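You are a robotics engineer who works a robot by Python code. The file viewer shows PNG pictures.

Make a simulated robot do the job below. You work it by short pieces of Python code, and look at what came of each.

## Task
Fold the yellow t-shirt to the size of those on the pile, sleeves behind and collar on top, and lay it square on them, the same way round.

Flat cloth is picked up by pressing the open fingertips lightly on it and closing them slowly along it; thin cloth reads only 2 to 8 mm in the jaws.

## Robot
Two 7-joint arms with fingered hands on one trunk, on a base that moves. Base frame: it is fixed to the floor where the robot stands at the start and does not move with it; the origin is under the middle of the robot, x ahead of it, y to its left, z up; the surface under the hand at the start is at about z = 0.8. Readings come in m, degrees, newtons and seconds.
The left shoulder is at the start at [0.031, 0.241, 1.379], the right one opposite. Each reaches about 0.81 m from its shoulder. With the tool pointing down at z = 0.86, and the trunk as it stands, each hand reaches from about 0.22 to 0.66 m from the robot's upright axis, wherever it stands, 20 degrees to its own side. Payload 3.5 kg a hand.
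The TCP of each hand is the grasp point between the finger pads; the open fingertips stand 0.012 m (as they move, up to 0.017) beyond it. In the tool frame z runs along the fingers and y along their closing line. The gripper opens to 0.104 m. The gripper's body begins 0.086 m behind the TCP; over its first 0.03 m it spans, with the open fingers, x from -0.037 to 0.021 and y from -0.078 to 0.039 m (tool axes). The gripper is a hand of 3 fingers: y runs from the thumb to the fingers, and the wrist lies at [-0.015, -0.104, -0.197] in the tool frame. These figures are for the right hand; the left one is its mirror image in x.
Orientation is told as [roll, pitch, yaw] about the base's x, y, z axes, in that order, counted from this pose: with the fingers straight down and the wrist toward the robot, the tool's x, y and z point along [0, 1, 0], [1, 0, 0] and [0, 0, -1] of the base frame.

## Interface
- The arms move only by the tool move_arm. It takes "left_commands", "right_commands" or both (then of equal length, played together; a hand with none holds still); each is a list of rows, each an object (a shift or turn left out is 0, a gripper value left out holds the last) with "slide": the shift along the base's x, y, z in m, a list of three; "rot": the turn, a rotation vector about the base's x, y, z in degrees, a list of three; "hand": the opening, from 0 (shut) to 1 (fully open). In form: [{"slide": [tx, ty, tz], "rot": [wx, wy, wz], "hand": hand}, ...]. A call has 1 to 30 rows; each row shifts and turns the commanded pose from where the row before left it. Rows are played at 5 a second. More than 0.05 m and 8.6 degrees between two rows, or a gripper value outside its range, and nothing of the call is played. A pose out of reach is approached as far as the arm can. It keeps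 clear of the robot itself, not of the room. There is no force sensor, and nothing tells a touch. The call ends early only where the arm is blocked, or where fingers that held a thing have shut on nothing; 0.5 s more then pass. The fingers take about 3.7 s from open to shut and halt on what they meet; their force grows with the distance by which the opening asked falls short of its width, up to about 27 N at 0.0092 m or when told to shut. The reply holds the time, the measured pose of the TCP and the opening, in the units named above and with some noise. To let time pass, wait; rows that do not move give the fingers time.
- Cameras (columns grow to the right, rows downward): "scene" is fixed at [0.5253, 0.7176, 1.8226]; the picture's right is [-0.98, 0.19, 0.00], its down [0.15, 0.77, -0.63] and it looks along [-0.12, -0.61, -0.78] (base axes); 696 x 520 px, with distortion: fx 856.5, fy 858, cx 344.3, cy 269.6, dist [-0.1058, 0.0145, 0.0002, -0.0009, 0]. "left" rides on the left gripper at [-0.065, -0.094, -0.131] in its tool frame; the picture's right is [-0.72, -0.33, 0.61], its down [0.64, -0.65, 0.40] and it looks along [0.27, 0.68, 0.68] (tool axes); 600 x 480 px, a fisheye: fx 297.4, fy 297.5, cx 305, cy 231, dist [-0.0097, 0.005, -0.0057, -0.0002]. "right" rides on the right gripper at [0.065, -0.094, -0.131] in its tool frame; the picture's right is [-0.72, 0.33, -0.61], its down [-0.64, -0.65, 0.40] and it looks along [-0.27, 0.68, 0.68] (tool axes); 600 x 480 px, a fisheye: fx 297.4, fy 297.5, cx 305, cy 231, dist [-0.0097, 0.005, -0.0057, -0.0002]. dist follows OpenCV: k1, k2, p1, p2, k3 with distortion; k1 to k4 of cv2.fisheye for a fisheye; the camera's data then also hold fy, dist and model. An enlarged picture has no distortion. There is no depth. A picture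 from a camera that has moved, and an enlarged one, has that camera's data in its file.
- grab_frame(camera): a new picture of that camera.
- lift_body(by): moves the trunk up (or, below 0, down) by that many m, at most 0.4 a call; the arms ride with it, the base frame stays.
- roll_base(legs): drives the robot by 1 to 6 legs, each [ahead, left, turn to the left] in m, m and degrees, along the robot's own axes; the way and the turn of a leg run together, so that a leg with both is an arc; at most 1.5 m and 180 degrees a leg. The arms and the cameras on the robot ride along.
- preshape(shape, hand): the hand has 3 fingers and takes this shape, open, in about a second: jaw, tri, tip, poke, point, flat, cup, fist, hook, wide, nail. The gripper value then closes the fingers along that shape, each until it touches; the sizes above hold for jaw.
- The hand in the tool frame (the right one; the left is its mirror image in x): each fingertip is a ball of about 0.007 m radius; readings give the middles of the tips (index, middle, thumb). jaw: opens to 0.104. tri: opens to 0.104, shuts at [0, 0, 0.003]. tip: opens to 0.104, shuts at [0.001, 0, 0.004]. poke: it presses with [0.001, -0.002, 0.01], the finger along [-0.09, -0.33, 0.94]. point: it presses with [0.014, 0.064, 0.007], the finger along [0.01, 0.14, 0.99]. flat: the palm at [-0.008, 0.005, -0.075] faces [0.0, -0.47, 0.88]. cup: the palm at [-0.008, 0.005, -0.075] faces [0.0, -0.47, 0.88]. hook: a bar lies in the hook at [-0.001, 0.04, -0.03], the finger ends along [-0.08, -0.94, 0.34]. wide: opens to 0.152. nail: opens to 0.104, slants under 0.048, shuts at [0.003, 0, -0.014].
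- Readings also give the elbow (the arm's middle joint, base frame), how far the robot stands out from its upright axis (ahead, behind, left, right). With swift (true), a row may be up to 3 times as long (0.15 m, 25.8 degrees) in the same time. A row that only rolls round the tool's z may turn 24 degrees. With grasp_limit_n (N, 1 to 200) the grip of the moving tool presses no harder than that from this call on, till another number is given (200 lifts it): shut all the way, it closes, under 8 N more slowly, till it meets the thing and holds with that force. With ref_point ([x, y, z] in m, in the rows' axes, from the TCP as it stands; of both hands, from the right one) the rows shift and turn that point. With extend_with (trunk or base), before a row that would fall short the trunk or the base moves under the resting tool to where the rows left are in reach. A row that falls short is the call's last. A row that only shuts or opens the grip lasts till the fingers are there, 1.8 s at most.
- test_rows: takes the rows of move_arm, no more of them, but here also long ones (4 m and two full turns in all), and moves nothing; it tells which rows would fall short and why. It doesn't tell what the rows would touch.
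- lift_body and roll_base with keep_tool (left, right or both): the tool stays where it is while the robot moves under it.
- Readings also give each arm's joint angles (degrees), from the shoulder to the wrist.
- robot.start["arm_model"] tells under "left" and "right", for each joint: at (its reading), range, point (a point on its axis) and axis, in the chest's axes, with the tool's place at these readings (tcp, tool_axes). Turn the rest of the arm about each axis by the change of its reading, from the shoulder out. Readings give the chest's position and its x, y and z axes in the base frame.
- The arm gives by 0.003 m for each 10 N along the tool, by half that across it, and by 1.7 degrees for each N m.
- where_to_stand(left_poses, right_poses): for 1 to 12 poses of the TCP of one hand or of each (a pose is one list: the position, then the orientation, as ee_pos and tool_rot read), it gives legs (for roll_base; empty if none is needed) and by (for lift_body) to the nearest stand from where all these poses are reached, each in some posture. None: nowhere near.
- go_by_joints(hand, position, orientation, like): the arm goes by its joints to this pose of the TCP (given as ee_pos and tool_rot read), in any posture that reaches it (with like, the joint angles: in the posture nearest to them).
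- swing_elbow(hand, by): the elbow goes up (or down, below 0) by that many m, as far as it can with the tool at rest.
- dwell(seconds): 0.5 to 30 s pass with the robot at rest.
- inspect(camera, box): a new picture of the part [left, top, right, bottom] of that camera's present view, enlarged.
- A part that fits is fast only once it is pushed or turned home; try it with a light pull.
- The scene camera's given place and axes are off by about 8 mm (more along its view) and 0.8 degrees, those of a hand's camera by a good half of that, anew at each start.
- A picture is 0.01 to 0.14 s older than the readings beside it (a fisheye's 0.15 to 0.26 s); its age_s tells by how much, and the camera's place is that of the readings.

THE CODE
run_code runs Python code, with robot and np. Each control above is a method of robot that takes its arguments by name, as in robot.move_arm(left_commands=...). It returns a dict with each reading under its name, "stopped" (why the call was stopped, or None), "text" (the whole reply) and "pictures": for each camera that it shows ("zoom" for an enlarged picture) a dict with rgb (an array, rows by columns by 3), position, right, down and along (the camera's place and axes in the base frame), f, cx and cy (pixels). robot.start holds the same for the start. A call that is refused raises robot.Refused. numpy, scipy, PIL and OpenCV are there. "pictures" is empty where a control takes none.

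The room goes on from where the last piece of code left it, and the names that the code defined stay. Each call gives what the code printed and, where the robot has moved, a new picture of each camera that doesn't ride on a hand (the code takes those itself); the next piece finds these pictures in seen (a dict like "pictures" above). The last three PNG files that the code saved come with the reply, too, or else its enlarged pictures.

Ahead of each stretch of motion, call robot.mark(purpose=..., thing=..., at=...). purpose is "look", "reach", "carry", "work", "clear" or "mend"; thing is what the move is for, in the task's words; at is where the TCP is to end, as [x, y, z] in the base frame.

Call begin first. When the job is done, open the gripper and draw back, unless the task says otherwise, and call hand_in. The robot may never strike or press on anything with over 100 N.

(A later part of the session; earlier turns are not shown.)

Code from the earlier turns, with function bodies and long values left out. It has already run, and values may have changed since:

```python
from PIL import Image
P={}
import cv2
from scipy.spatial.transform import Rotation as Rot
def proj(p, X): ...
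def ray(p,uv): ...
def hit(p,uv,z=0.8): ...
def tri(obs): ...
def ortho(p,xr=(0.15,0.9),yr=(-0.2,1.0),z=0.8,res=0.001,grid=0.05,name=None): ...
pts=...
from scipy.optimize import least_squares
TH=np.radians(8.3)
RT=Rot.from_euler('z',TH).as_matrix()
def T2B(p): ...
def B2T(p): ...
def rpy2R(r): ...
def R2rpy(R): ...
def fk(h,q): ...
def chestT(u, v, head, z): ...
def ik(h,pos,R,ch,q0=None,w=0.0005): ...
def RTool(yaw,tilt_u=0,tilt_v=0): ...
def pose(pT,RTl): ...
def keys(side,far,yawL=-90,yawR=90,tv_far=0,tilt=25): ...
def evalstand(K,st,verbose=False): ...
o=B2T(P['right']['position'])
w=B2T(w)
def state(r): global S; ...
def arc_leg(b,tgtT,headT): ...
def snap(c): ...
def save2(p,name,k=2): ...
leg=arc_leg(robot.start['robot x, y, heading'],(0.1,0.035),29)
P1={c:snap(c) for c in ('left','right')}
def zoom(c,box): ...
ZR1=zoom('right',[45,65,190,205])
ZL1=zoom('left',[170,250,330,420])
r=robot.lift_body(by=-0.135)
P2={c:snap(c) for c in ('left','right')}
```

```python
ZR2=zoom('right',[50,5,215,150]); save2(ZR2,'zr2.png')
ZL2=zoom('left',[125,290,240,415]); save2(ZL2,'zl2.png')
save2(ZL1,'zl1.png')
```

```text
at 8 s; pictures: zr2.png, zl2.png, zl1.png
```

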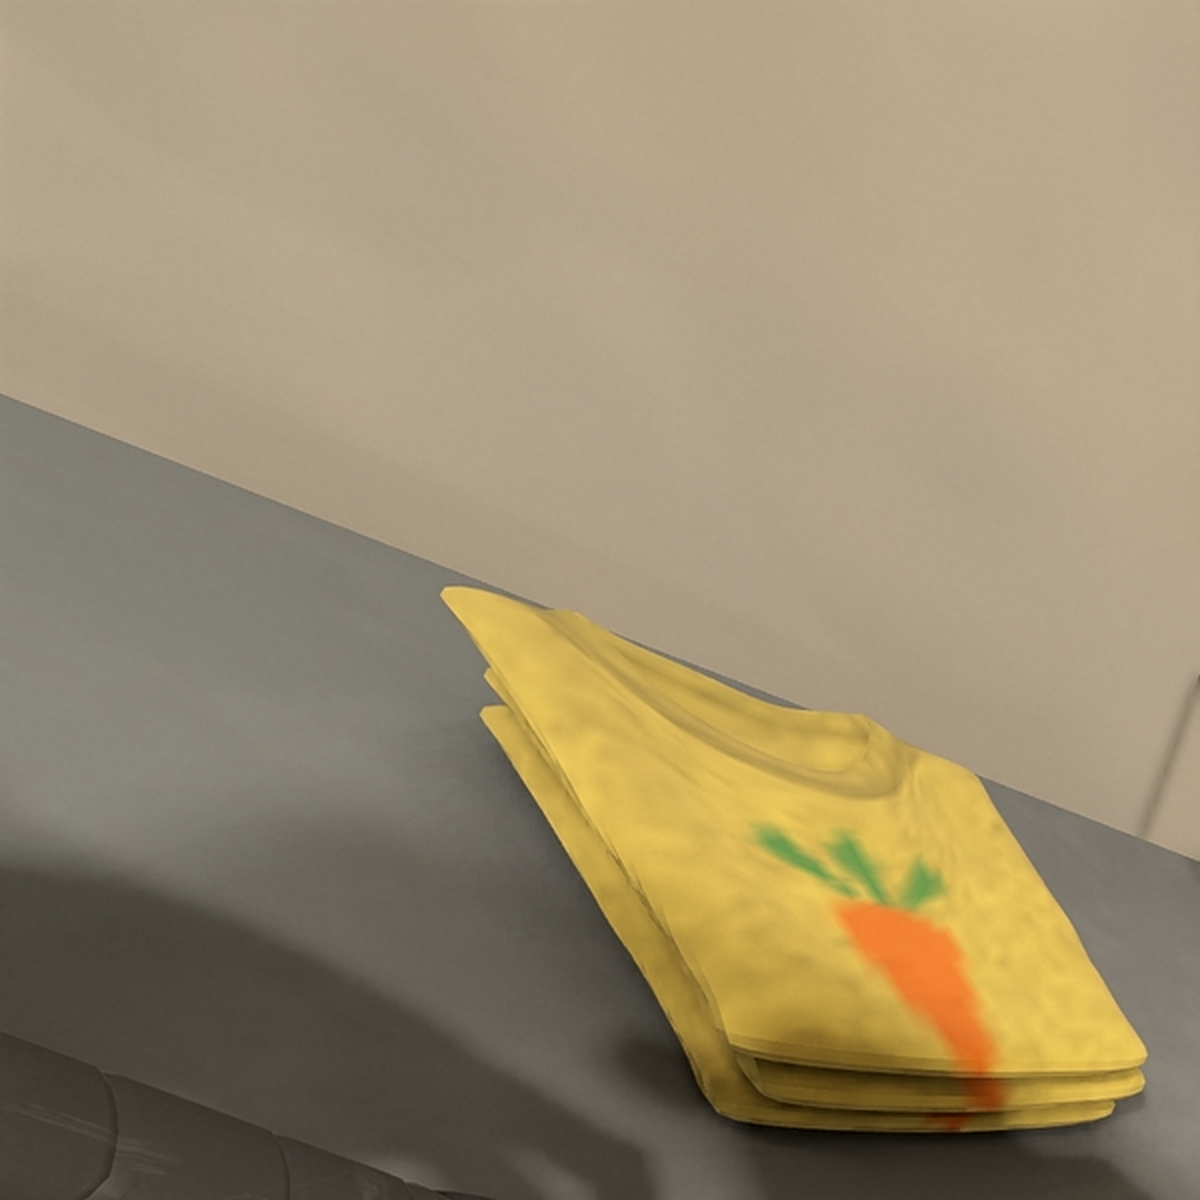

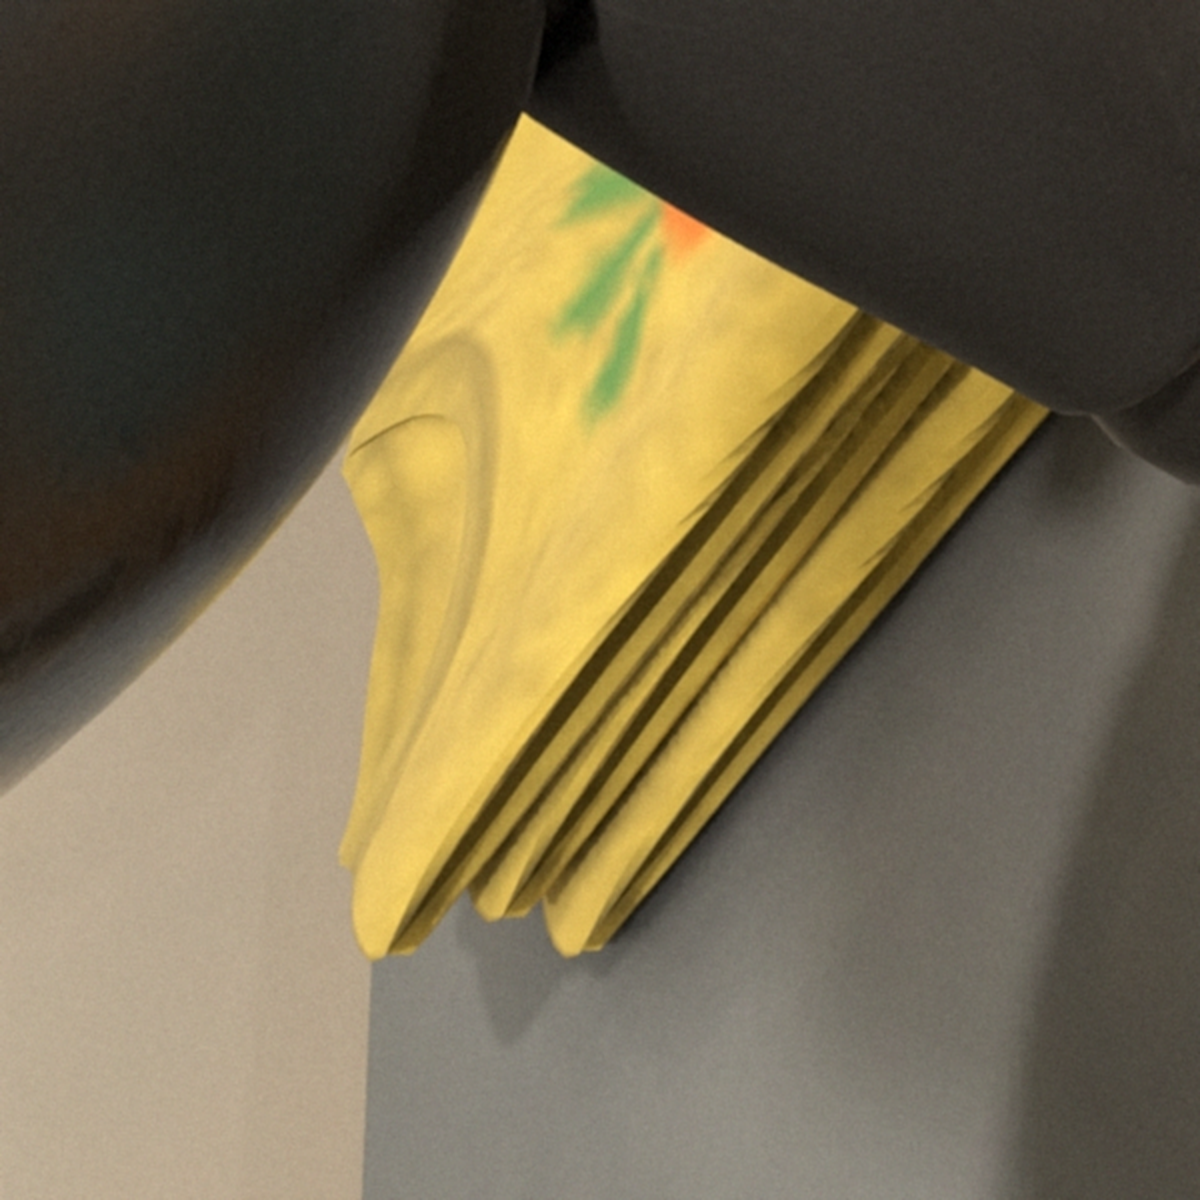

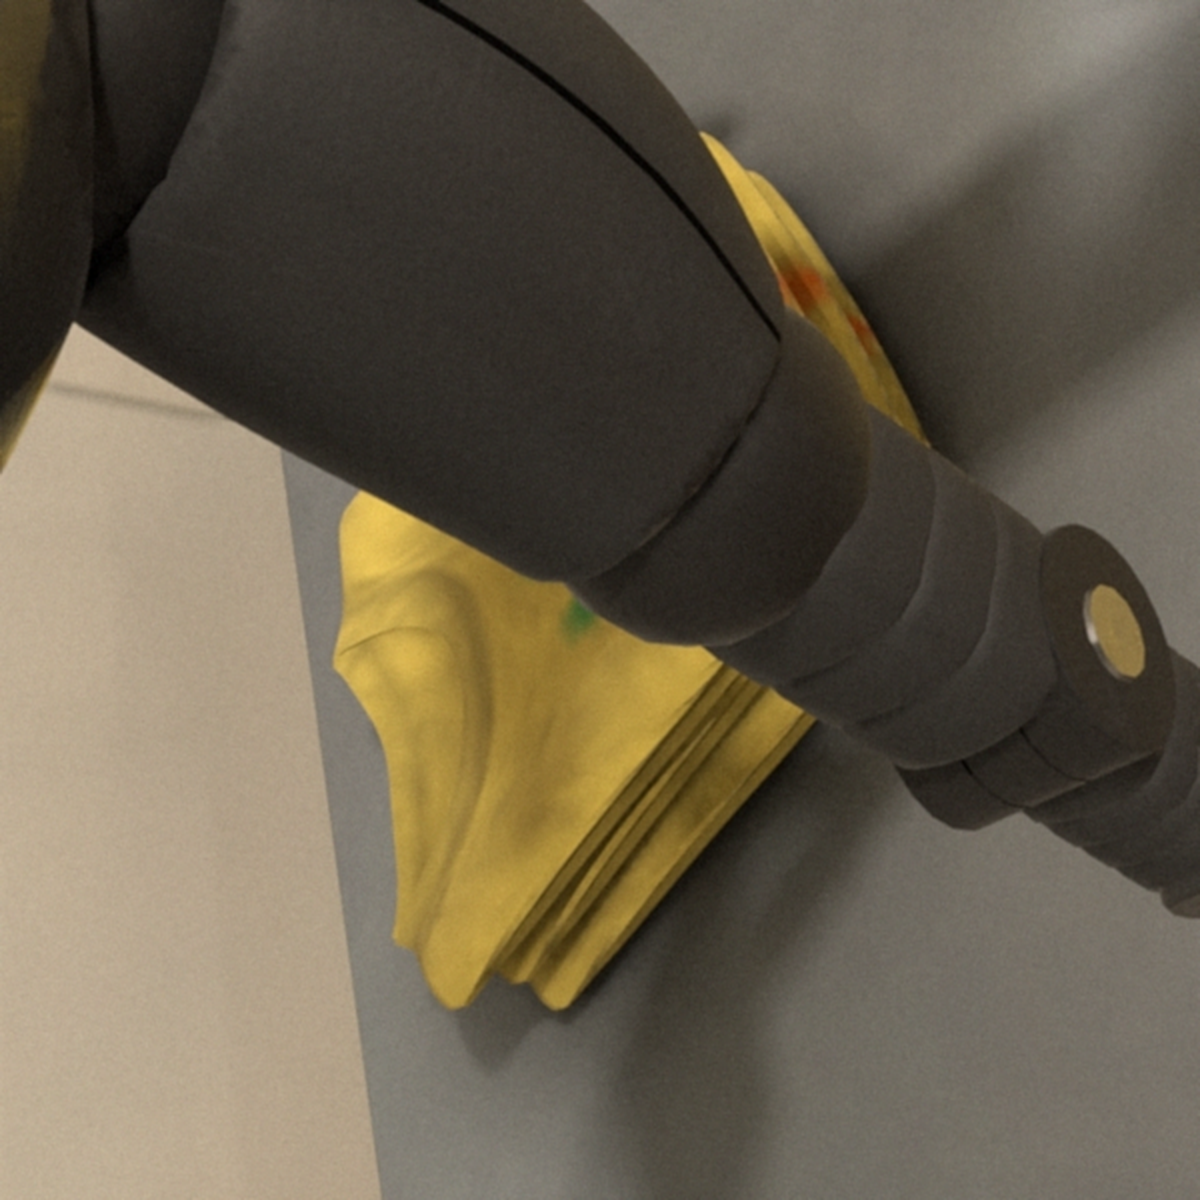

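```python
V={'s':(P['scene'],'scene'),'l0':(P['left'],'left'),'r0':(P['right'],'right'),'r1':(P1['right'],'right'),'r2':(P2['right'],'right'),'l2':(P2['left'],'left'),
   'zr1':(ZR1,'right'),'zr2':(ZR2,'right'),'zl1':(ZL1,'left'),'zl2':(ZL2,'left')}
OBS=[]
for k,d in pts.items():
    for c,uv in d.items(): OBS.append((k,{'scene':'s','left':'l0','right':'r0'}[c],uv))
for v,d in {'r1':dict(hemL=(43,708),pitL=(352,574),slvL_bot=(317,538),slvL_top=(388,443),tip=(398,810),slvR_top=(674,935),colL=(587,607),tFL=(426,143),mFR=(788,821)),
 'r2':dict(pitL=(411,518),slvL_bot=(364,467),slvL_top=(452,359),tip=(478,835),colR=(751,683),tFL=(474,66),mFR=(889,814)),
 'l2':dict(hemL=(856,656),hemR=(1196,173),slvR_top=(876,15),slvR_bot=(920,57),pitR=(888,76),tip=(811,228),pitL=(603,378),colR=(673,129),colL=(597,208)),
 'r0':dict(mFR=(570,348)),'l0':dict(mFR=(812,83)),
 'zr1':dict(pA=(552,942),pB=(1122,860),pC=(886,467),pD=(195,376),pE=(728,403),pF=(346,349),pD3=(229,484),pA3=(537,1000),pB3=(1082,920),leafL=(588,622)),
 'zr2':dict(pA=(730,1040),pB=(1146,1052),pC=(974,776),pD=(443,592),pE=(862,715),pF=(574,612),pD3=(482,711),pA3=(718,1110),pB3=(1114,1104),leafL=(757,828)),
 'zl1':dict(pD=(455,1008),pE=(334,661),pF=(395,941),pD3=(560,1009),leafL=(573,632)),
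 'zl2':dict(pD=(378,960),pE=(343,468),pF=(340,863),pD3=(574,956),leafL=(594,418))}.items():
    for k,uv in d.items(): OBS.append((k,v,uv))
CAL={c:np.zeros(6) for c in ('scene','left','right')}
def corr(p,c,cal=None):
    x=(cal or CAL)[c]; A=np.array([p['right'],p['down'],p['along']]).T
    U,_,Vt=np.linalg.svd(A); A=U@Vt
    A2=A@Rot.from_rotvec(x[3:]).as_matrix(); q=dict(p)
    q['position']=np.array(p['position'])+A@x[:3]; q['right'],q['down'],q['along']=A2.T
    return q
def bundle(OBS,flat,zfix=None):
    names=sorted({o[0] for o in OBS}); idx={n:i for i,n in enumerate(names)}
    X0=[]
    for n in names:
        ob=[(V[v][0],(np.array(uv)-0.5)/2) for k,v,uv in OBS if k==n]
        X0.append(tri(ob)[0] if len(ob)>1 else hit(*ob[0]))
    x0=np.r_[np.zeros(18),0.803,np.ravel(X0)]
    def f(x):
        cal={'scene':x[:6],'left':x[6:12],'right':x[12:18]}; X=x[19:].reshape(-1,3)
        cv={v:corr(p,c,cal) for v,(p,c) in V.items()}
        res=[]
        for k,v,uv in OBS:
            p=cv[v]; d=X[idx[k]]-p['position']; d/=np.linalg.norm(d)
            res+=list(np.cross(d,ray(p,(np.array(uv)-0.5)/2))/0.0025)
        res+=list(x[:3]/0.008)+list(x[3:6]/np.radians(0.6))
        for o in (6,12): res+=list(x[o:o+3]/0.003)+list(x[o+3:o+6]/np.radians(0.4))
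        res+=[(X[idx[n],2]-x[18])/0.0007 for n in flat if n in idx]
        if zfix: res.append((x[18]-zfix)/0.0007)
        return np.array(res)
    s=least_squares(f,x0,loss='soft_l1',x_scale=0.01)
    x=s.x; cov=np.linalg.inv(s.jac.T@s.jac)
    print('rms',np.sqrt(np.mean(s.fun**2)),'z',x[18],'+-',np.sqrt(cov[18,18]))
    return {'scene':x[:6],'left':x[6:12],'right':x[12:18]},{n:B2T(x[19:].reshape(-1,3)[idx[n]]) for n in names}
CAL,PT=bundle(OBS,list(pts))
for c in CAL: print(c,CAL[c][:3].round(4),np.degrees(CAL[c][3:]).round(2))
for n in PT: print(n,PT[n].round(4))
```

```text
rms 0.5416161915367476 z 0.8026538302158047 +- 0.003232063672195355
scene [-0.0003  0.0013 -0.0032] [-0.2  -0.05  0.16]
left [ 0.0035 -0.0022  0.0016] [-0.17  0.04 -0.11]
right [ 0.0092 -0.0013  0.0014] [-0.1  -0.48 -0.06]
colL [0.7877 0.1264 0.8025]
colR [0.788  0.0166 0.8025]
hemL [0.3391 0.2358 0.8026]
hemR [ 0.3411 -0.097   0.8026]
leafL [0.5364 0.5299 0.8559]
mFR [ 0.89   -0.2269  0.7962]
pA [0.4973 0.4192 0.8544]
pA3 [0.494  0.4294 0.8064]
pB [0.6651 0.4333 0.8576]
pB3 [0.6591 0.4318 0.8191]
pC [0.6529 0.6233 0.8519]
pD [0.4752 0.608  0.8552]
pD3 [0.4758 0.6136 0.8135]
pE [0.6082 0.6423 0.8502]
pF [0.5104 0.6368 0.8486]
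pitL [0.6001 0.2379 0.8022]
pitR [ 0.5984 -0.0974  0.8027]
slvL_bot [0.5858 0.2742 0.8027]
slvL_top [0.6766 0.33   0.8026]
slvR_bot [ 0.5879 -0.1336  0.8027]
slvR_top [ 0.6778 -0.1899  0.8029]
tFL [0.898  0.7346 0.79  ]
tip [0.5422 0.0696 0.8032]
at 8 s; pictures: none, as the robot has not moved
```

```python
def orthoT(p,c,ur=(0.28,0.9),vr=(-0.25,0.75),z=0.803,res=0.001,grid=0.05,name=None,marks=()):
    p=corr(p,c)
    us=np.arange(ur[1],ur[0],-res); vs=np.arange(vr[1],vr[0],-res)
    Ug,Vg=np.meshgrid(us,vs,indexing='ij')
    X=np.stack([Ug,Vg,np.full_like(Ug,z)],-1)@RT.T
    U=proj(p,X).astype(np.float32)
    im=cv2.remap(np.ascontiguousarray(p['rgb']),U[...,0],U[...,1],cv2.INTER_CUBIC)
    if grid:
        o=im.copy()
        gu=np.arange(np.ceil(ur[0]/grid)*grid,ur[1],grid); gv=np.arange(np.ceil(vr[0]/grid)*grid,vr[1],grid)
        for x in gu:
            r=int(round((ur[1]-x)/res)); cv2.line(o,(0,r),(im.shape[1],r),(0,255,255),1)
        for y in gv:
            k=int(round((vr[1]-y)/res)); cv2.line(o,(k,0),(k,im.shape[0]),(0,255,255),1)
        im=cv2.addWeighted(im,0.75,o,0.25,0)
        for x in gu: cv2.putText(im,f'{x:.2f}',(2,int(round((ur[1]-x)/res))+4),0,0.4,(255,255,255),1,cv2.LINE_AA)
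        for y in gv: cv2.putText(im,f'{y:.2f}',(int(round((vr[1]-y)/res))-15,12),0,0.4,(255,255,255),1,cv2.LINE_AA)
    for m in marks: cv2.circle(im,(int(round((vr[1]-m[1])/res)),int(round((ur[1]-m[0])/res))),4,(255,0,255),1,cv2.LINE_AA)
    if name: Image.fromarray(im).save(name)
    return im
a=orthoT(ZR1,'right',(0.42,0.72),(0.38,0.7),0.854,0.0005,0.02); b=orthoT(ZR2,'right',(0.42,0.72),(0.38,0.7),0.854,0.0005,0.02)
Image.fromarray(np.hstack([a,b])).save('pile.png')
orthoT(P['scene'],'scene',(0.3,0.85),(-0.25,0.35),res=0.0006,name='shirt.png',marks=[(0.365,-0.023),(0.738,-0.023)])
from scipy.spatial.transform import Slerp
def cur(r=None):
    r=r or S
    return {h:[B2T(r[h+'_ee_pos']),RT.T@rpy2R(r[h+'_tool_rot'])] for h in ('left','right')}
CMD=cur()
def mkrows(start,way):
    rows=[];p,R=start
    for w in way:
        row={'slide':[float(x) for x in T2B(np.array(w[0])-p)],'rot':[float(x) for x in T2B(Rot.from_matrix(w[1]@R.T).as_rotvec(degrees=True))]}
        if len(w)>2 and w[2] is not None: row['hand']=float(w[2])
        rows.append(row); p,R=np.array(w[0]),w[1]
    return rows
def test(ways):
    r=robot.test_rows(**{h+'_commands':mkrows(CMD[h],w) for h,w in ways.items()}); print(r['text']); return r
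for tvn in (0,12):
  ways={}
  for h,u,yaw,tv in (('left',0.365,-90,tvn),('right',0.738,90,-12)):
    ways[h]=[([u,-0.023,0.84],RTool(yaw,0,tv),0.43),([u,-0.023,0.818],RTool(yaw,0,tv)),([u,0.147,0.97],RTool(yaw,0,tv),0),([u,-0.023,0.82],RTool(yaw,18,tv)),
             ([u,-0.023,0.86],RTool(yaw,10,tv)),([u,0.163,0.86],RTool(yaw,0,tv)),([u,0.163,0.818],RTool(yaw,0,tv)),([u,-0.012,0.97],RTool(yaw,0,tv),0),([u,0.163,0.82],RTool(yaw,-18,tv))]
  print(tvn); test(ways)
```

```text
0
every row is in reach
left fingertips at the last pose, as now bent (base frame): [[0.34, 0.158, 0.834], [0.357, 0.159, 0.833], [0.33, 0.269, 0.799]]
right fingertips at the last pose, as now bent (base frame): [[0.694, 0.321, 0.797], [0.71, 0.325, 0.799], [0.715, 0.212, 0.835]]
12
every row is in reach
left fingertips at the last pose, as now bent (base frame): [[0.34, 0.158, 0.835], [0.356, 0.158, 0.831], [0.33, 0.269, 0.799]]
right fingertips at the last pose, as now bent (base frame): [[0.694, 0.321, 0.797], [0.71, 0.325, 0.799], [0.715, 0.212, 0.835]]
at 8 s; pictures: scene, pile.png, shirt.png
```

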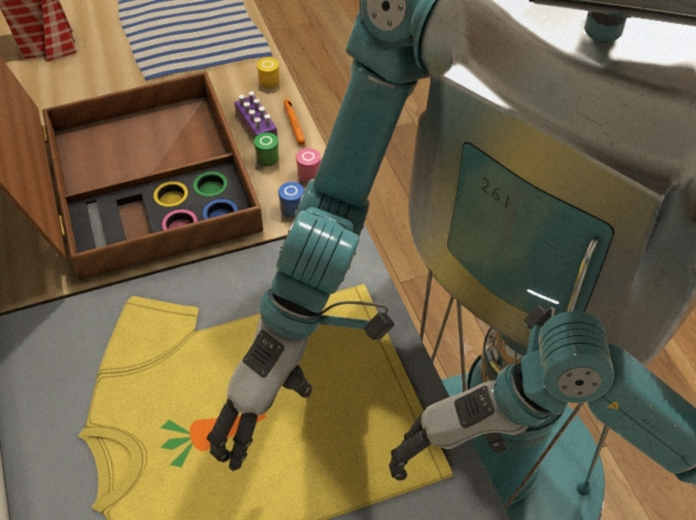

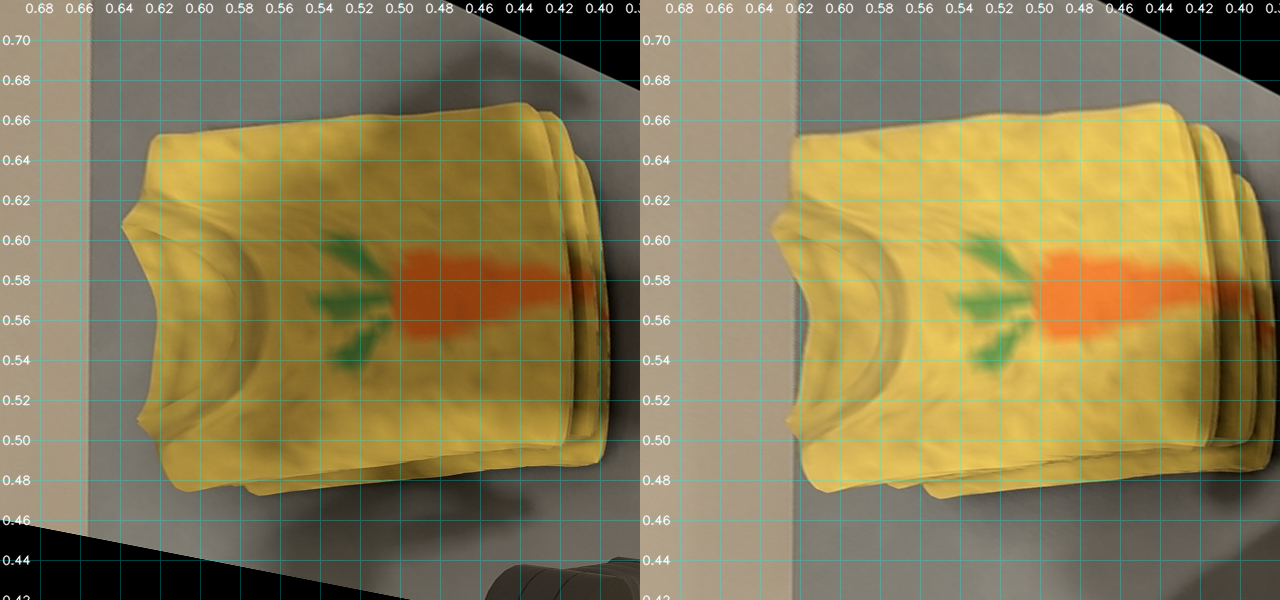

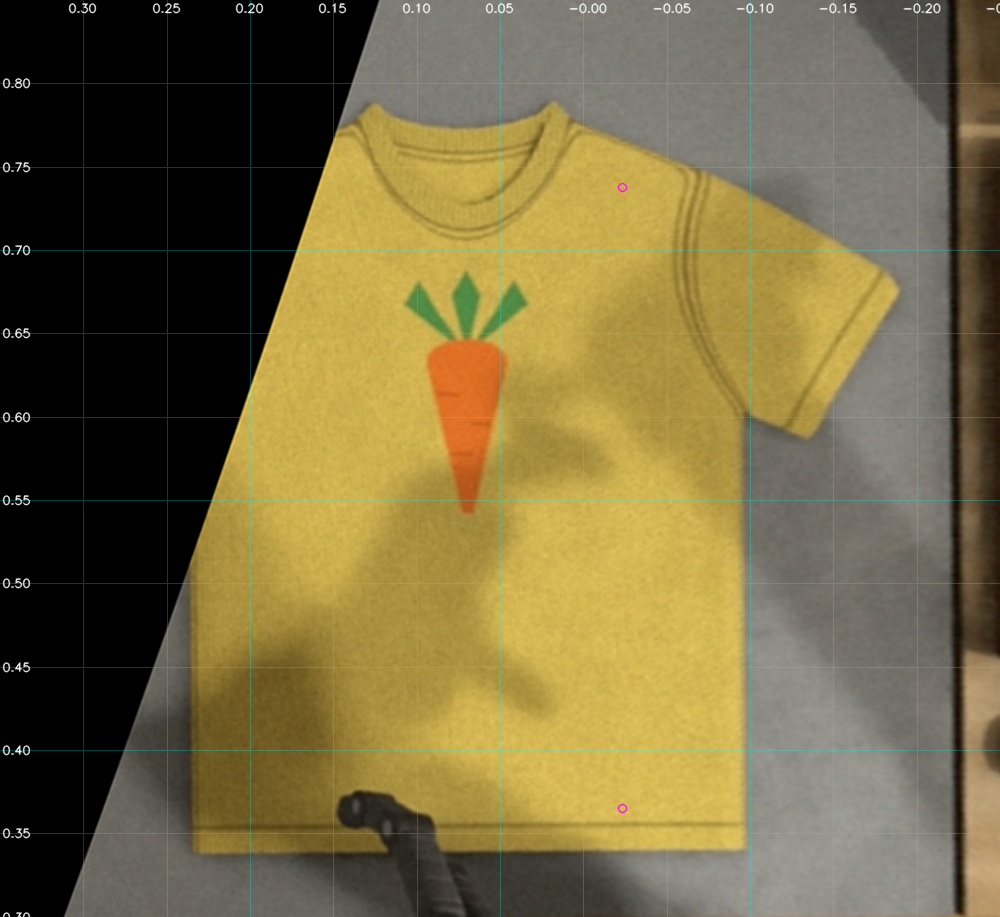

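```python
from scipy.interpolate import CubicSpline,PchipInterpolator
def ease(t,a=0.25):
    t=np.asarray(t,float); vm=1/(1-a)
    return np.where(t<a,vm*t*t/(2*a),np.where(t>1-a,1-vm*(1-t)**2/(2*a),vm*(t-a/2)))
def path(start,keysl,n,ts=None,hand=None,a=0.25):
    ps=np.array([start[0]]+[k[0] for k in keysl],float); Rs=Rot.from_matrix([start[1]]+[k[1] for k in keysl])
    if ts is None: ts=np.linspace(0,1,len(ps))
    s=np.clip(ease(np.arange(1,n+1)/n,a),0,1)
    pp=PchipInterpolator(ts,ps)(s); RR=Slerp(ts,Rs)(s).as_matrix()
    if hand is None or np.isscalar(hand): hand=[hand]*n
    return [(pp[i],RR[i],hand[i]) for i in range(n)]
def go(ways,quiet=False,**kw):
    global S
    r=robot.move_arm(**{h+'_commands':mkrows(CMD[h],w) for h,w in ways.items()},**kw)
    S=r
    if r['stopped']:
        print('STOPPED',r['stopped']); print(r['text'])
    for h,w in ways.items(): CMD[h]=[np.array(w[-1][0]),w[-1][1]]
    if not quiet: state(r)
    return r
def tips(h,r=None):
    c=cur(r)[h]; return c[0]+np.array((r or S)[h+'_fingertips'])@c[1].T
def mark(p,thing,atT): robot.mark(purpose=p,thing=thing,at=[float(x) for x in T2B(atT)])
VF=-0.023; UL=0.365; UR=0.740; TVR=-7
test({h:[([u,VF,0.84],RTool(yaw,0,tv),0.48),([u,VF,0.815],RTool(yaw,0,tv)),([u,VF+0.17,0.975],RTool(yaw,0,tv),0),([u,VF-0.005,0.82],RTool(yaw,20,tv))] for h,u,yaw,tv in (('left',UL,-90,0),('right',UR,90,TVR))})
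ways={'left':path(CMD['left'],[([UL+0.015,0.1,0.90],RTool(-55)),([UL,VF,0.835],RTool(-90))],15,hand=0.48),
      'right':path(CMD['right'],[([0.66,0.06,0.92],RTool(62,0,-4)),([UR,VF,0.835],RTool(90,0,TVR))],15,hand=0.48)}
rr=test(ways)
if 'every row is in reach' in rr['text']:
    mark('reach','yellow t-shirt',[UR,VF,0.818])
    go(ways)
    for h in ('left','right'): print(h,S[h+'_fingertips'],tips(h).round(4))
    P3={c:snap(c) for c in ('left','right')}
    save2(P3['left'],'l.png'); save2(P3['right'],'r.png')
```

```text
every row is in reach
left fingertips at the last pose, as now bent (base frame): [[0.367, -0.029, 0.796], [0.384, -0.027, 0.795], [0.358, 0.08, 0.837]]
right fingertips at the last pose, as now bent (base frame): [[0.723, 0.134, 0.835], [0.74, 0.137, 0.837], [0.745, 0.025, 0.797]]
every row is in reach
left fingertips at the last pose, as now bent (base frame): [[0.368, -0.028, 0.831], [0.384, -0.027, 0.83], [0.357, 0.088, 0.832]]
right fingertips at the last pose, as now bent (base frame): [[0.722, 0.141, 0.83], [0.739, 0.144, 0.831], [0.745, 0.026, 0.832]]
left T [ 0.3653 -0.0234  0.834 ] rot [-0.1, 0.1, -81.8] w 0.0499 q [41.9, -5.3, -81.3, 91.0, 55.7, -69.0, -34.0] elbowT [0.22 0.31 1.  ]
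right T [ 0.74   -0.0227  0.8338] rot [-7.1, 0.3, 98.3] w 0.0493 q [34.4, 37.8, -16.2, 68.9, 71.3, -70.6, -69.3] elbowT [ 0.48 -0.24  1.04]
base T [0.105 0.034] 29.0 chest [0.1241, 0.0688, 1.2443] t 11.4 stopped None
left [[-0.0064, 0.0319, 0.0034], [0.0113, 0.0327, 0.0045], [0.0002, -0.033, 0.0029]] [[ 0.3588 -0.0553  0.8306]
 [ 0.3765 -0.0561  0.8294]
 [ 0.3655  0.0096  0.8312]]
right [[0.006, 0.0319, 0.0047], [-0.0104, 0.032, 0.0033], [0.0, -0.0333, 0.0034]] [[ 0.7346  0.0092  0.8282]
 [ 0.7507  0.0093  0.8316]
 [ 0.7404 -0.056   0.8306]]
at 11 s; pictures: scene, l.png, r.png
```

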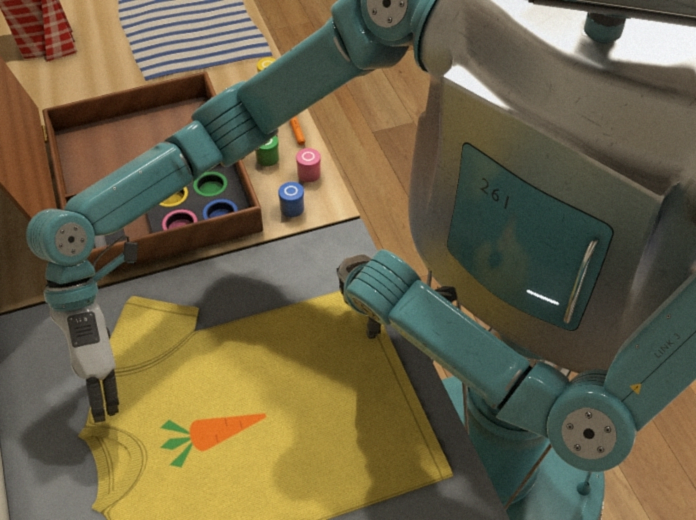

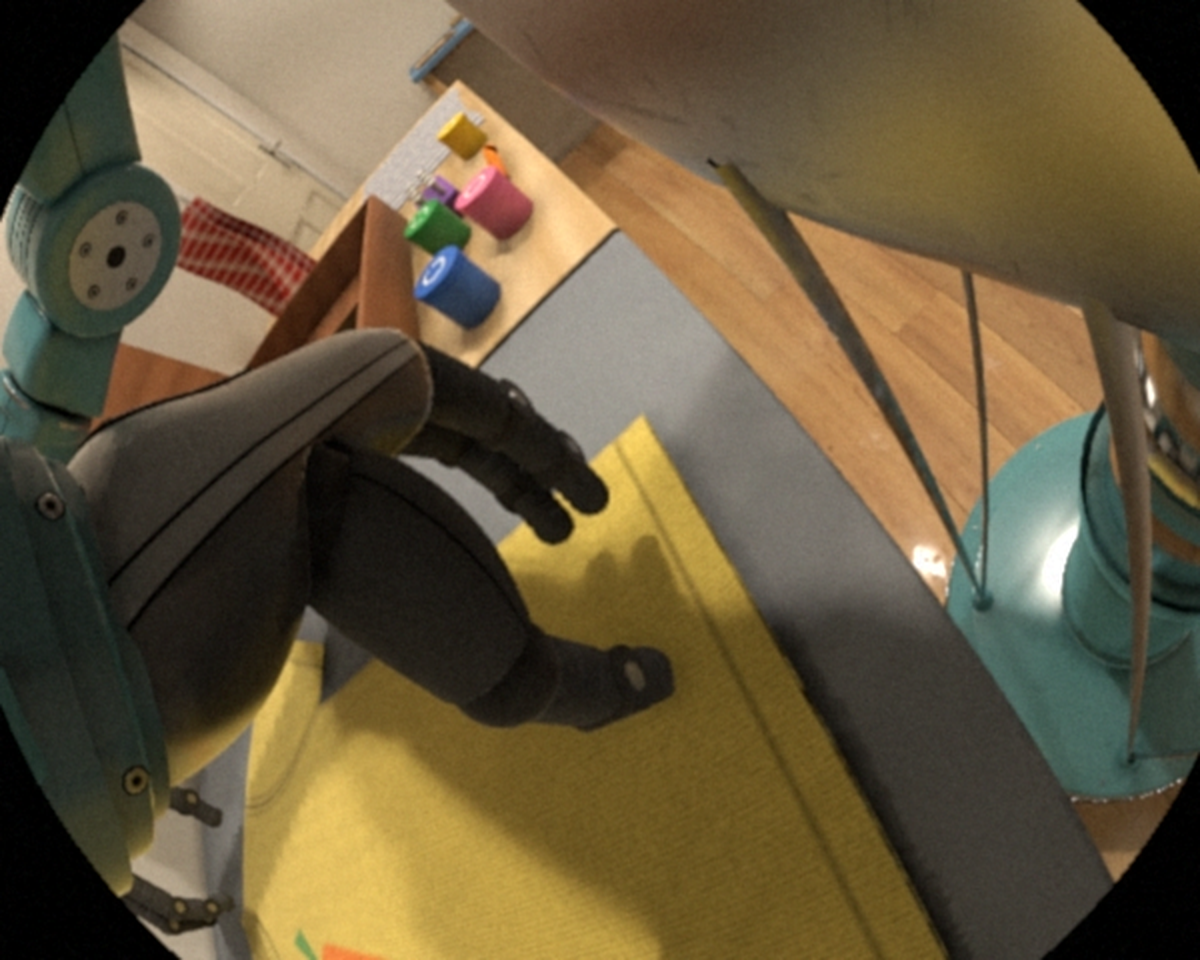

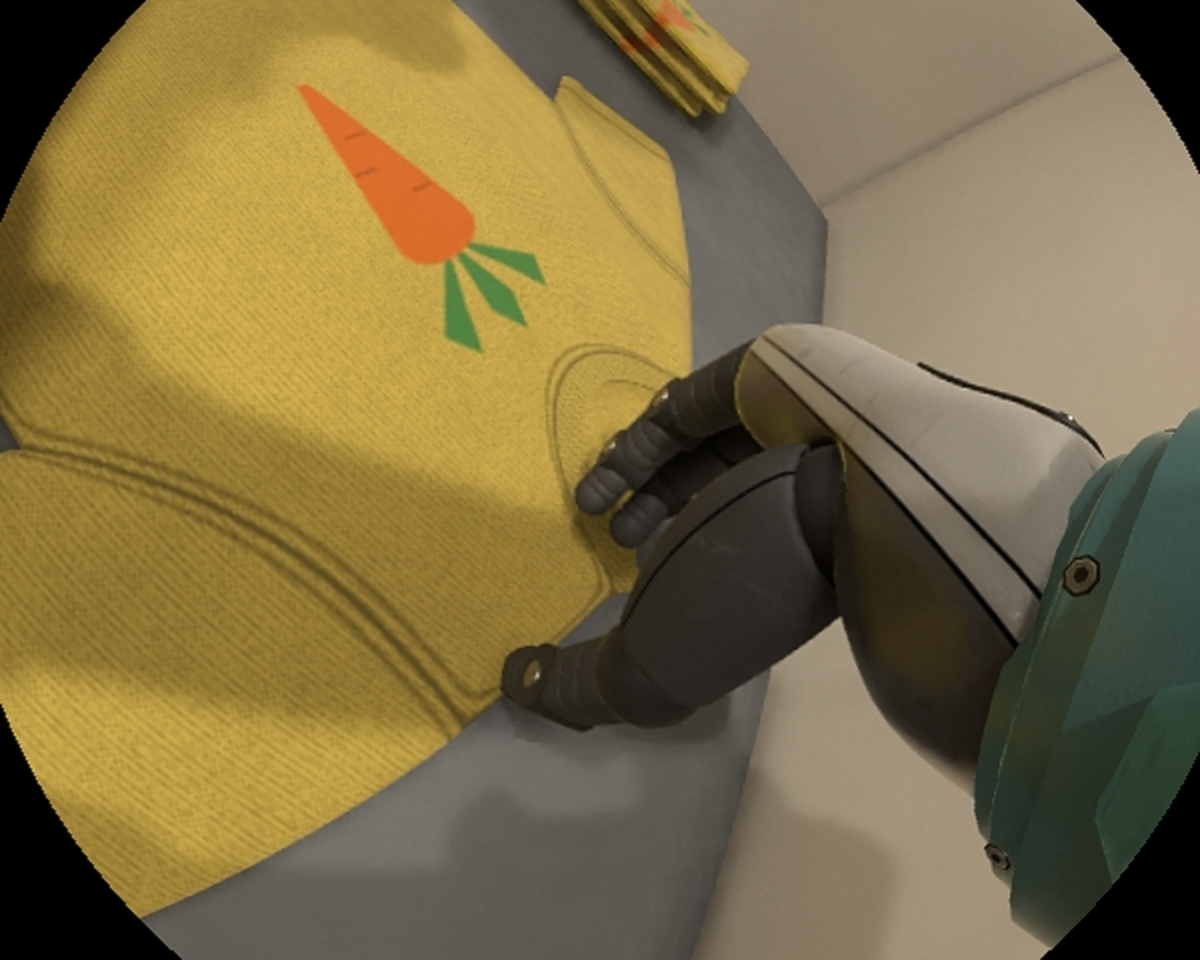

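```python
V['l3']=(P3['left'],'left'); V['r3']=(P3['right'],'right')
OBS+=[('hemR','l3',(643,415)),('pitR','l3',(322,704)),('slvR_bot','l3',(323,643)),('tip','r3',(301,86)),('pitR','r3',(20,449)),('slvL_bot','r3',(565,75)),('slvL_top','r3',(670,154)),('pitL','r3',(555,99)),('tFL','r3',(828,222))]
CAL,PT=bundle(OBS,list(pts))
for c in CAL: print(c,CAL[c][:3].round(4),np.degrees(CAL[c][3:]).round(2))
for n in PT: print(n,PT[n].round(4))
save2(zoom('left',[300,195,410,350]),'a.png'); save2(zoom('right',[260,160,360,260]),'b.png')
```

```text
rms 0.59287748776278 z 0.8018828021213581 +- 0.0028063832818101737
scene [ 0.0009  0.0012 -0.0029] [-0.23  0.    0.04]
left [0.0057 0.0012 0.0004] [-0.15 -0.06 -0.29]
right [ 0.0056 -0.0017 -0.0006] [-0.17 -0.39 -0.19]
colL [0.7847 0.1278 0.8017]
colR [0.7853 0.0184 0.8018]
hemL [0.3358 0.2364 0.8018]
hemR [ 0.339  -0.0952  0.802 ]
leafL [0.5332 0.5318 0.8534]
mFR [ 0.8845 -0.2234  0.7988]
pA [0.4937 0.4195 0.854 ]
pA3 [0.4904 0.4293 0.8062]
pB [0.6613 0.434  0.8568]
pB3 [0.6554 0.4323 0.8184]
pC [0.6492 0.6237 0.8505]
pD [0.4717 0.6102 0.8524]
pD3 [0.4723 0.6158 0.8106]
pE [0.6051 0.6449 0.8474]
pF [0.507  0.6392 0.8457]
pitL [0.5967 0.2389 0.8013]
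pitR [ 0.5985 -0.0969  0.8007]
slvL_bot [0.5823 0.2751 0.8021]
slvL_top [0.6726 0.3307 0.802 ]
slvR_bot [ 0.5855 -0.1326  0.8022]
slvR_top [ 0.6755 -0.1882  0.8022]
tFL [0.8901 0.7307 0.791 ]
tip [0.5394 0.0706 0.8022]
at 11 s; pictures: a.png, b.png
```

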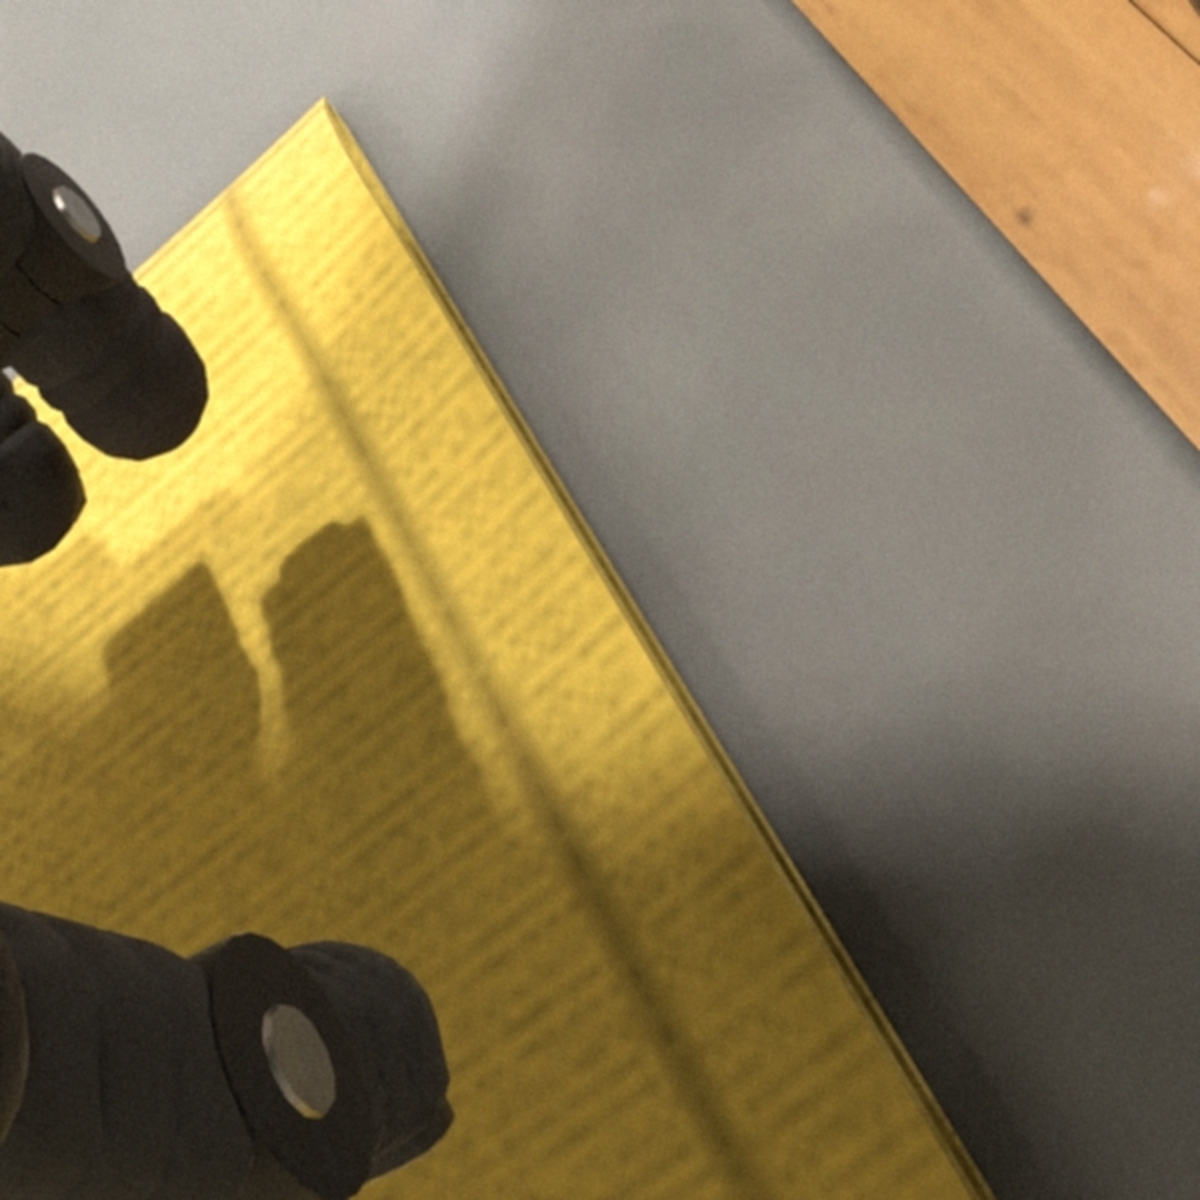

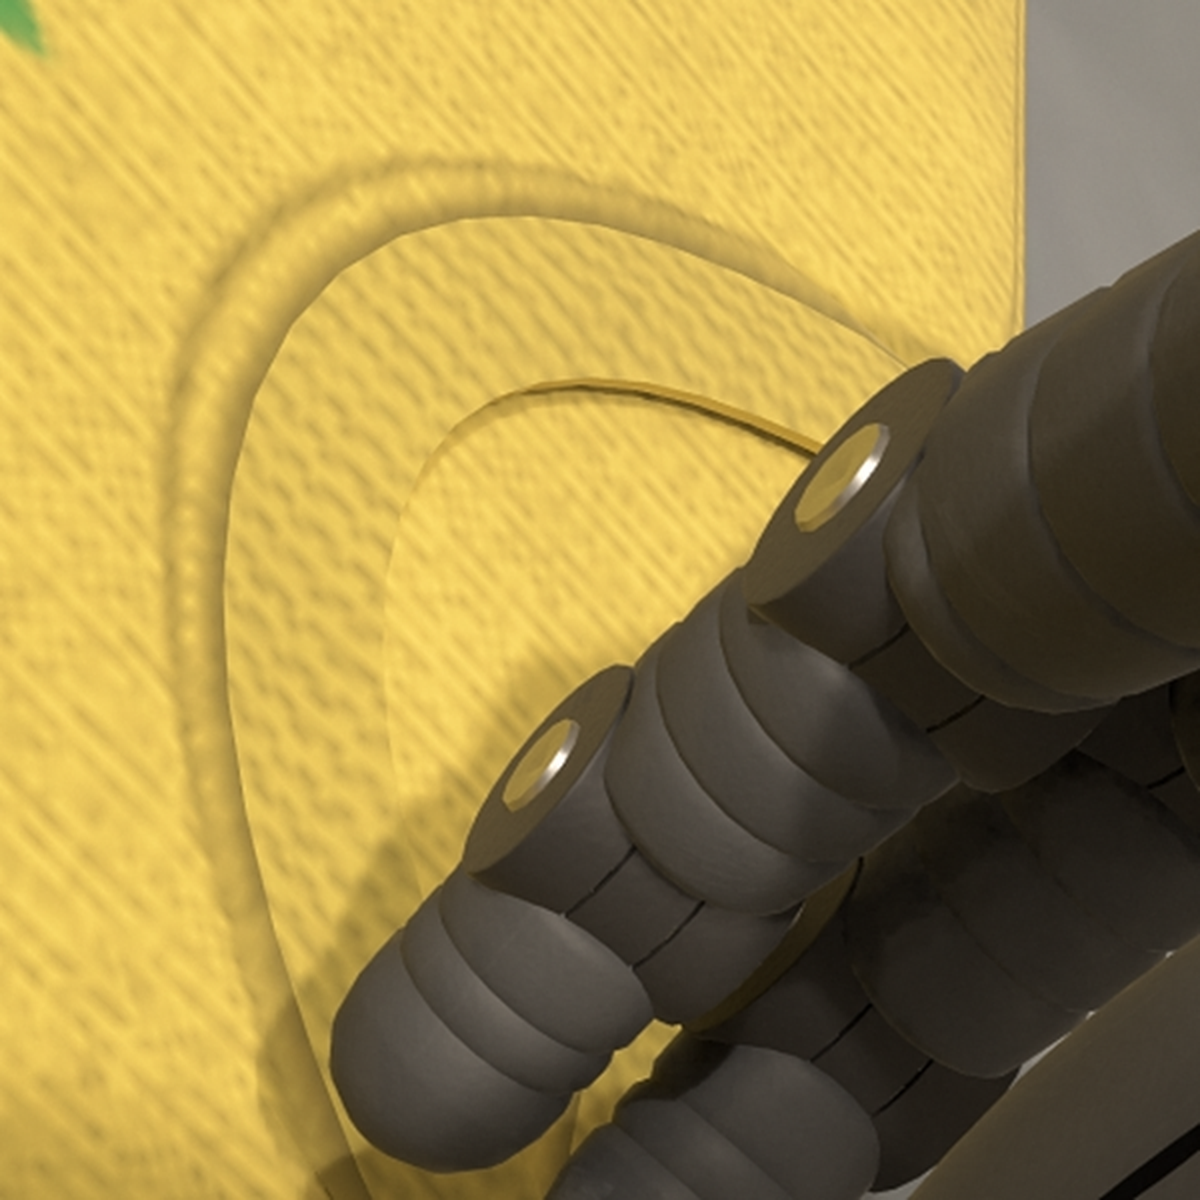

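```python
UL=0.364; UR=0.735; VF=-0.022
RL=RTool(-90,0,-2); RR_=RTool(90,1,-5)
def report():
    for h in ('left','right'):
        c=cur()[h]; print(h,'meas-cmd',((c[0]-CMD[h][0])*1000).round(1),'rot err',Rot.from_matrix(c[1]@CMD[h][1].T).as_rotvec(degrees=True).round(1),'w',S[h+'_gripper_width'],'tips',S[h+'_fingertips'],'tip z',tips(h)[:,2].round(4))
report()
go({'left':path(CMD['left'],[([UL,VF,0.8135],RL)],4),'right':path(CMD['right'],[([UR,VF,0.8135],RR_)],4)},quiet=True); report()
```

```text
left meas-cmd [ 0.3 -0.4 -1. ] rot err [ 0.1  0.1 -0.1] w 0.0499 tips [[-0.0064, 0.0319, 0.0034], [0.0113, 0.0327, 0.0045], [0.0002, -0.033, 0.0029]] tip z [0.8306 0.8294 0.8312]
right meas-cmd [-0.   0.3 -1.2] rot err [-0.3 -0.1  0. ] w 0.0493 tips [[0.006, 0.0319, 0.0047], [-0.0104, 0.032, 0.0033], [0.0, -0.0333, 0.0034]] tip z [0.8282 0.8316 0.8306]
left meas-cmd [ 0.6 -0.6 -0.3] rot err [-0.1  0.1 -0.1] w 0.0502 tips [[-0.0064, 0.0319, 0.0034], [0.0104, 0.0326, 0.0032], [0.0002, -0.033, 0.0029]] tip z [0.8096 0.8104 0.8103]
right meas-cmd [0.3 0.7 0.1] rot err [-0.2 -0.2 -0.1] w 0.0493 tips [[0.006, 0.0319, 0.0047], [-0.0104, 0.032, 0.0033], [-0.0012, -0.0326, 0.0032]] tip z [0.8088 0.8117 0.8101]
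at 13 s; pictures: scene
```

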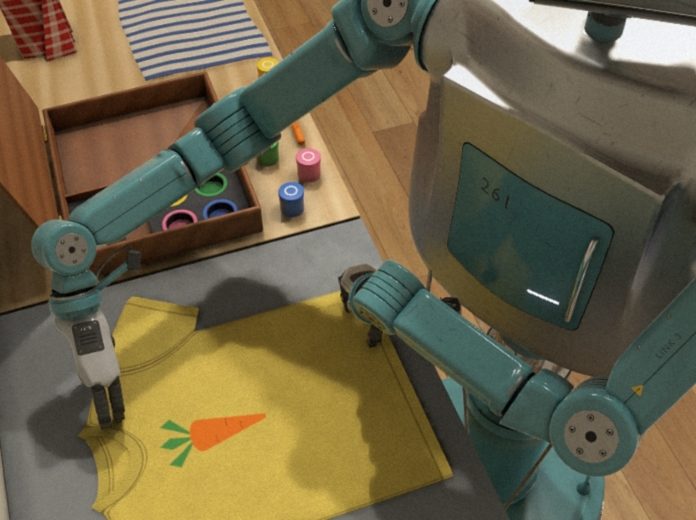

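```python
go({'left':[([UL,VF,0.8115],RL)],'right':[([UR,VF,0.8115],RR_)]},quiet=True); report()
save2(zoom('left',[250,210,380,390]),'a.png'); save2(zoom('right',[220,210,360,390]),'b.png')
```

```text
left meas-cmd [ 0.4 -1.2  1.9] rot err [-0.4  0.1 -0.1] w 0.049 tips [[-0.0061, 0.0303, 0.0041], [0.0103, 0.0323, 0.0038], [0.0002, -0.033, 0.0029]] tip z [0.8093 0.8102 0.8103]
right meas-cmd [0.2 0.7 1.7] rot err [-0.3 -0.3 -0.1] w 0.0496 tips [[0.006, 0.0319, 0.0047], [-0.0104, 0.032, 0.0033], [-0.0012, -0.0326, 0.0032]] tip z [0.8084 0.8113 0.8097]
at 14 s; pictures: scene, a.png, b.png
```

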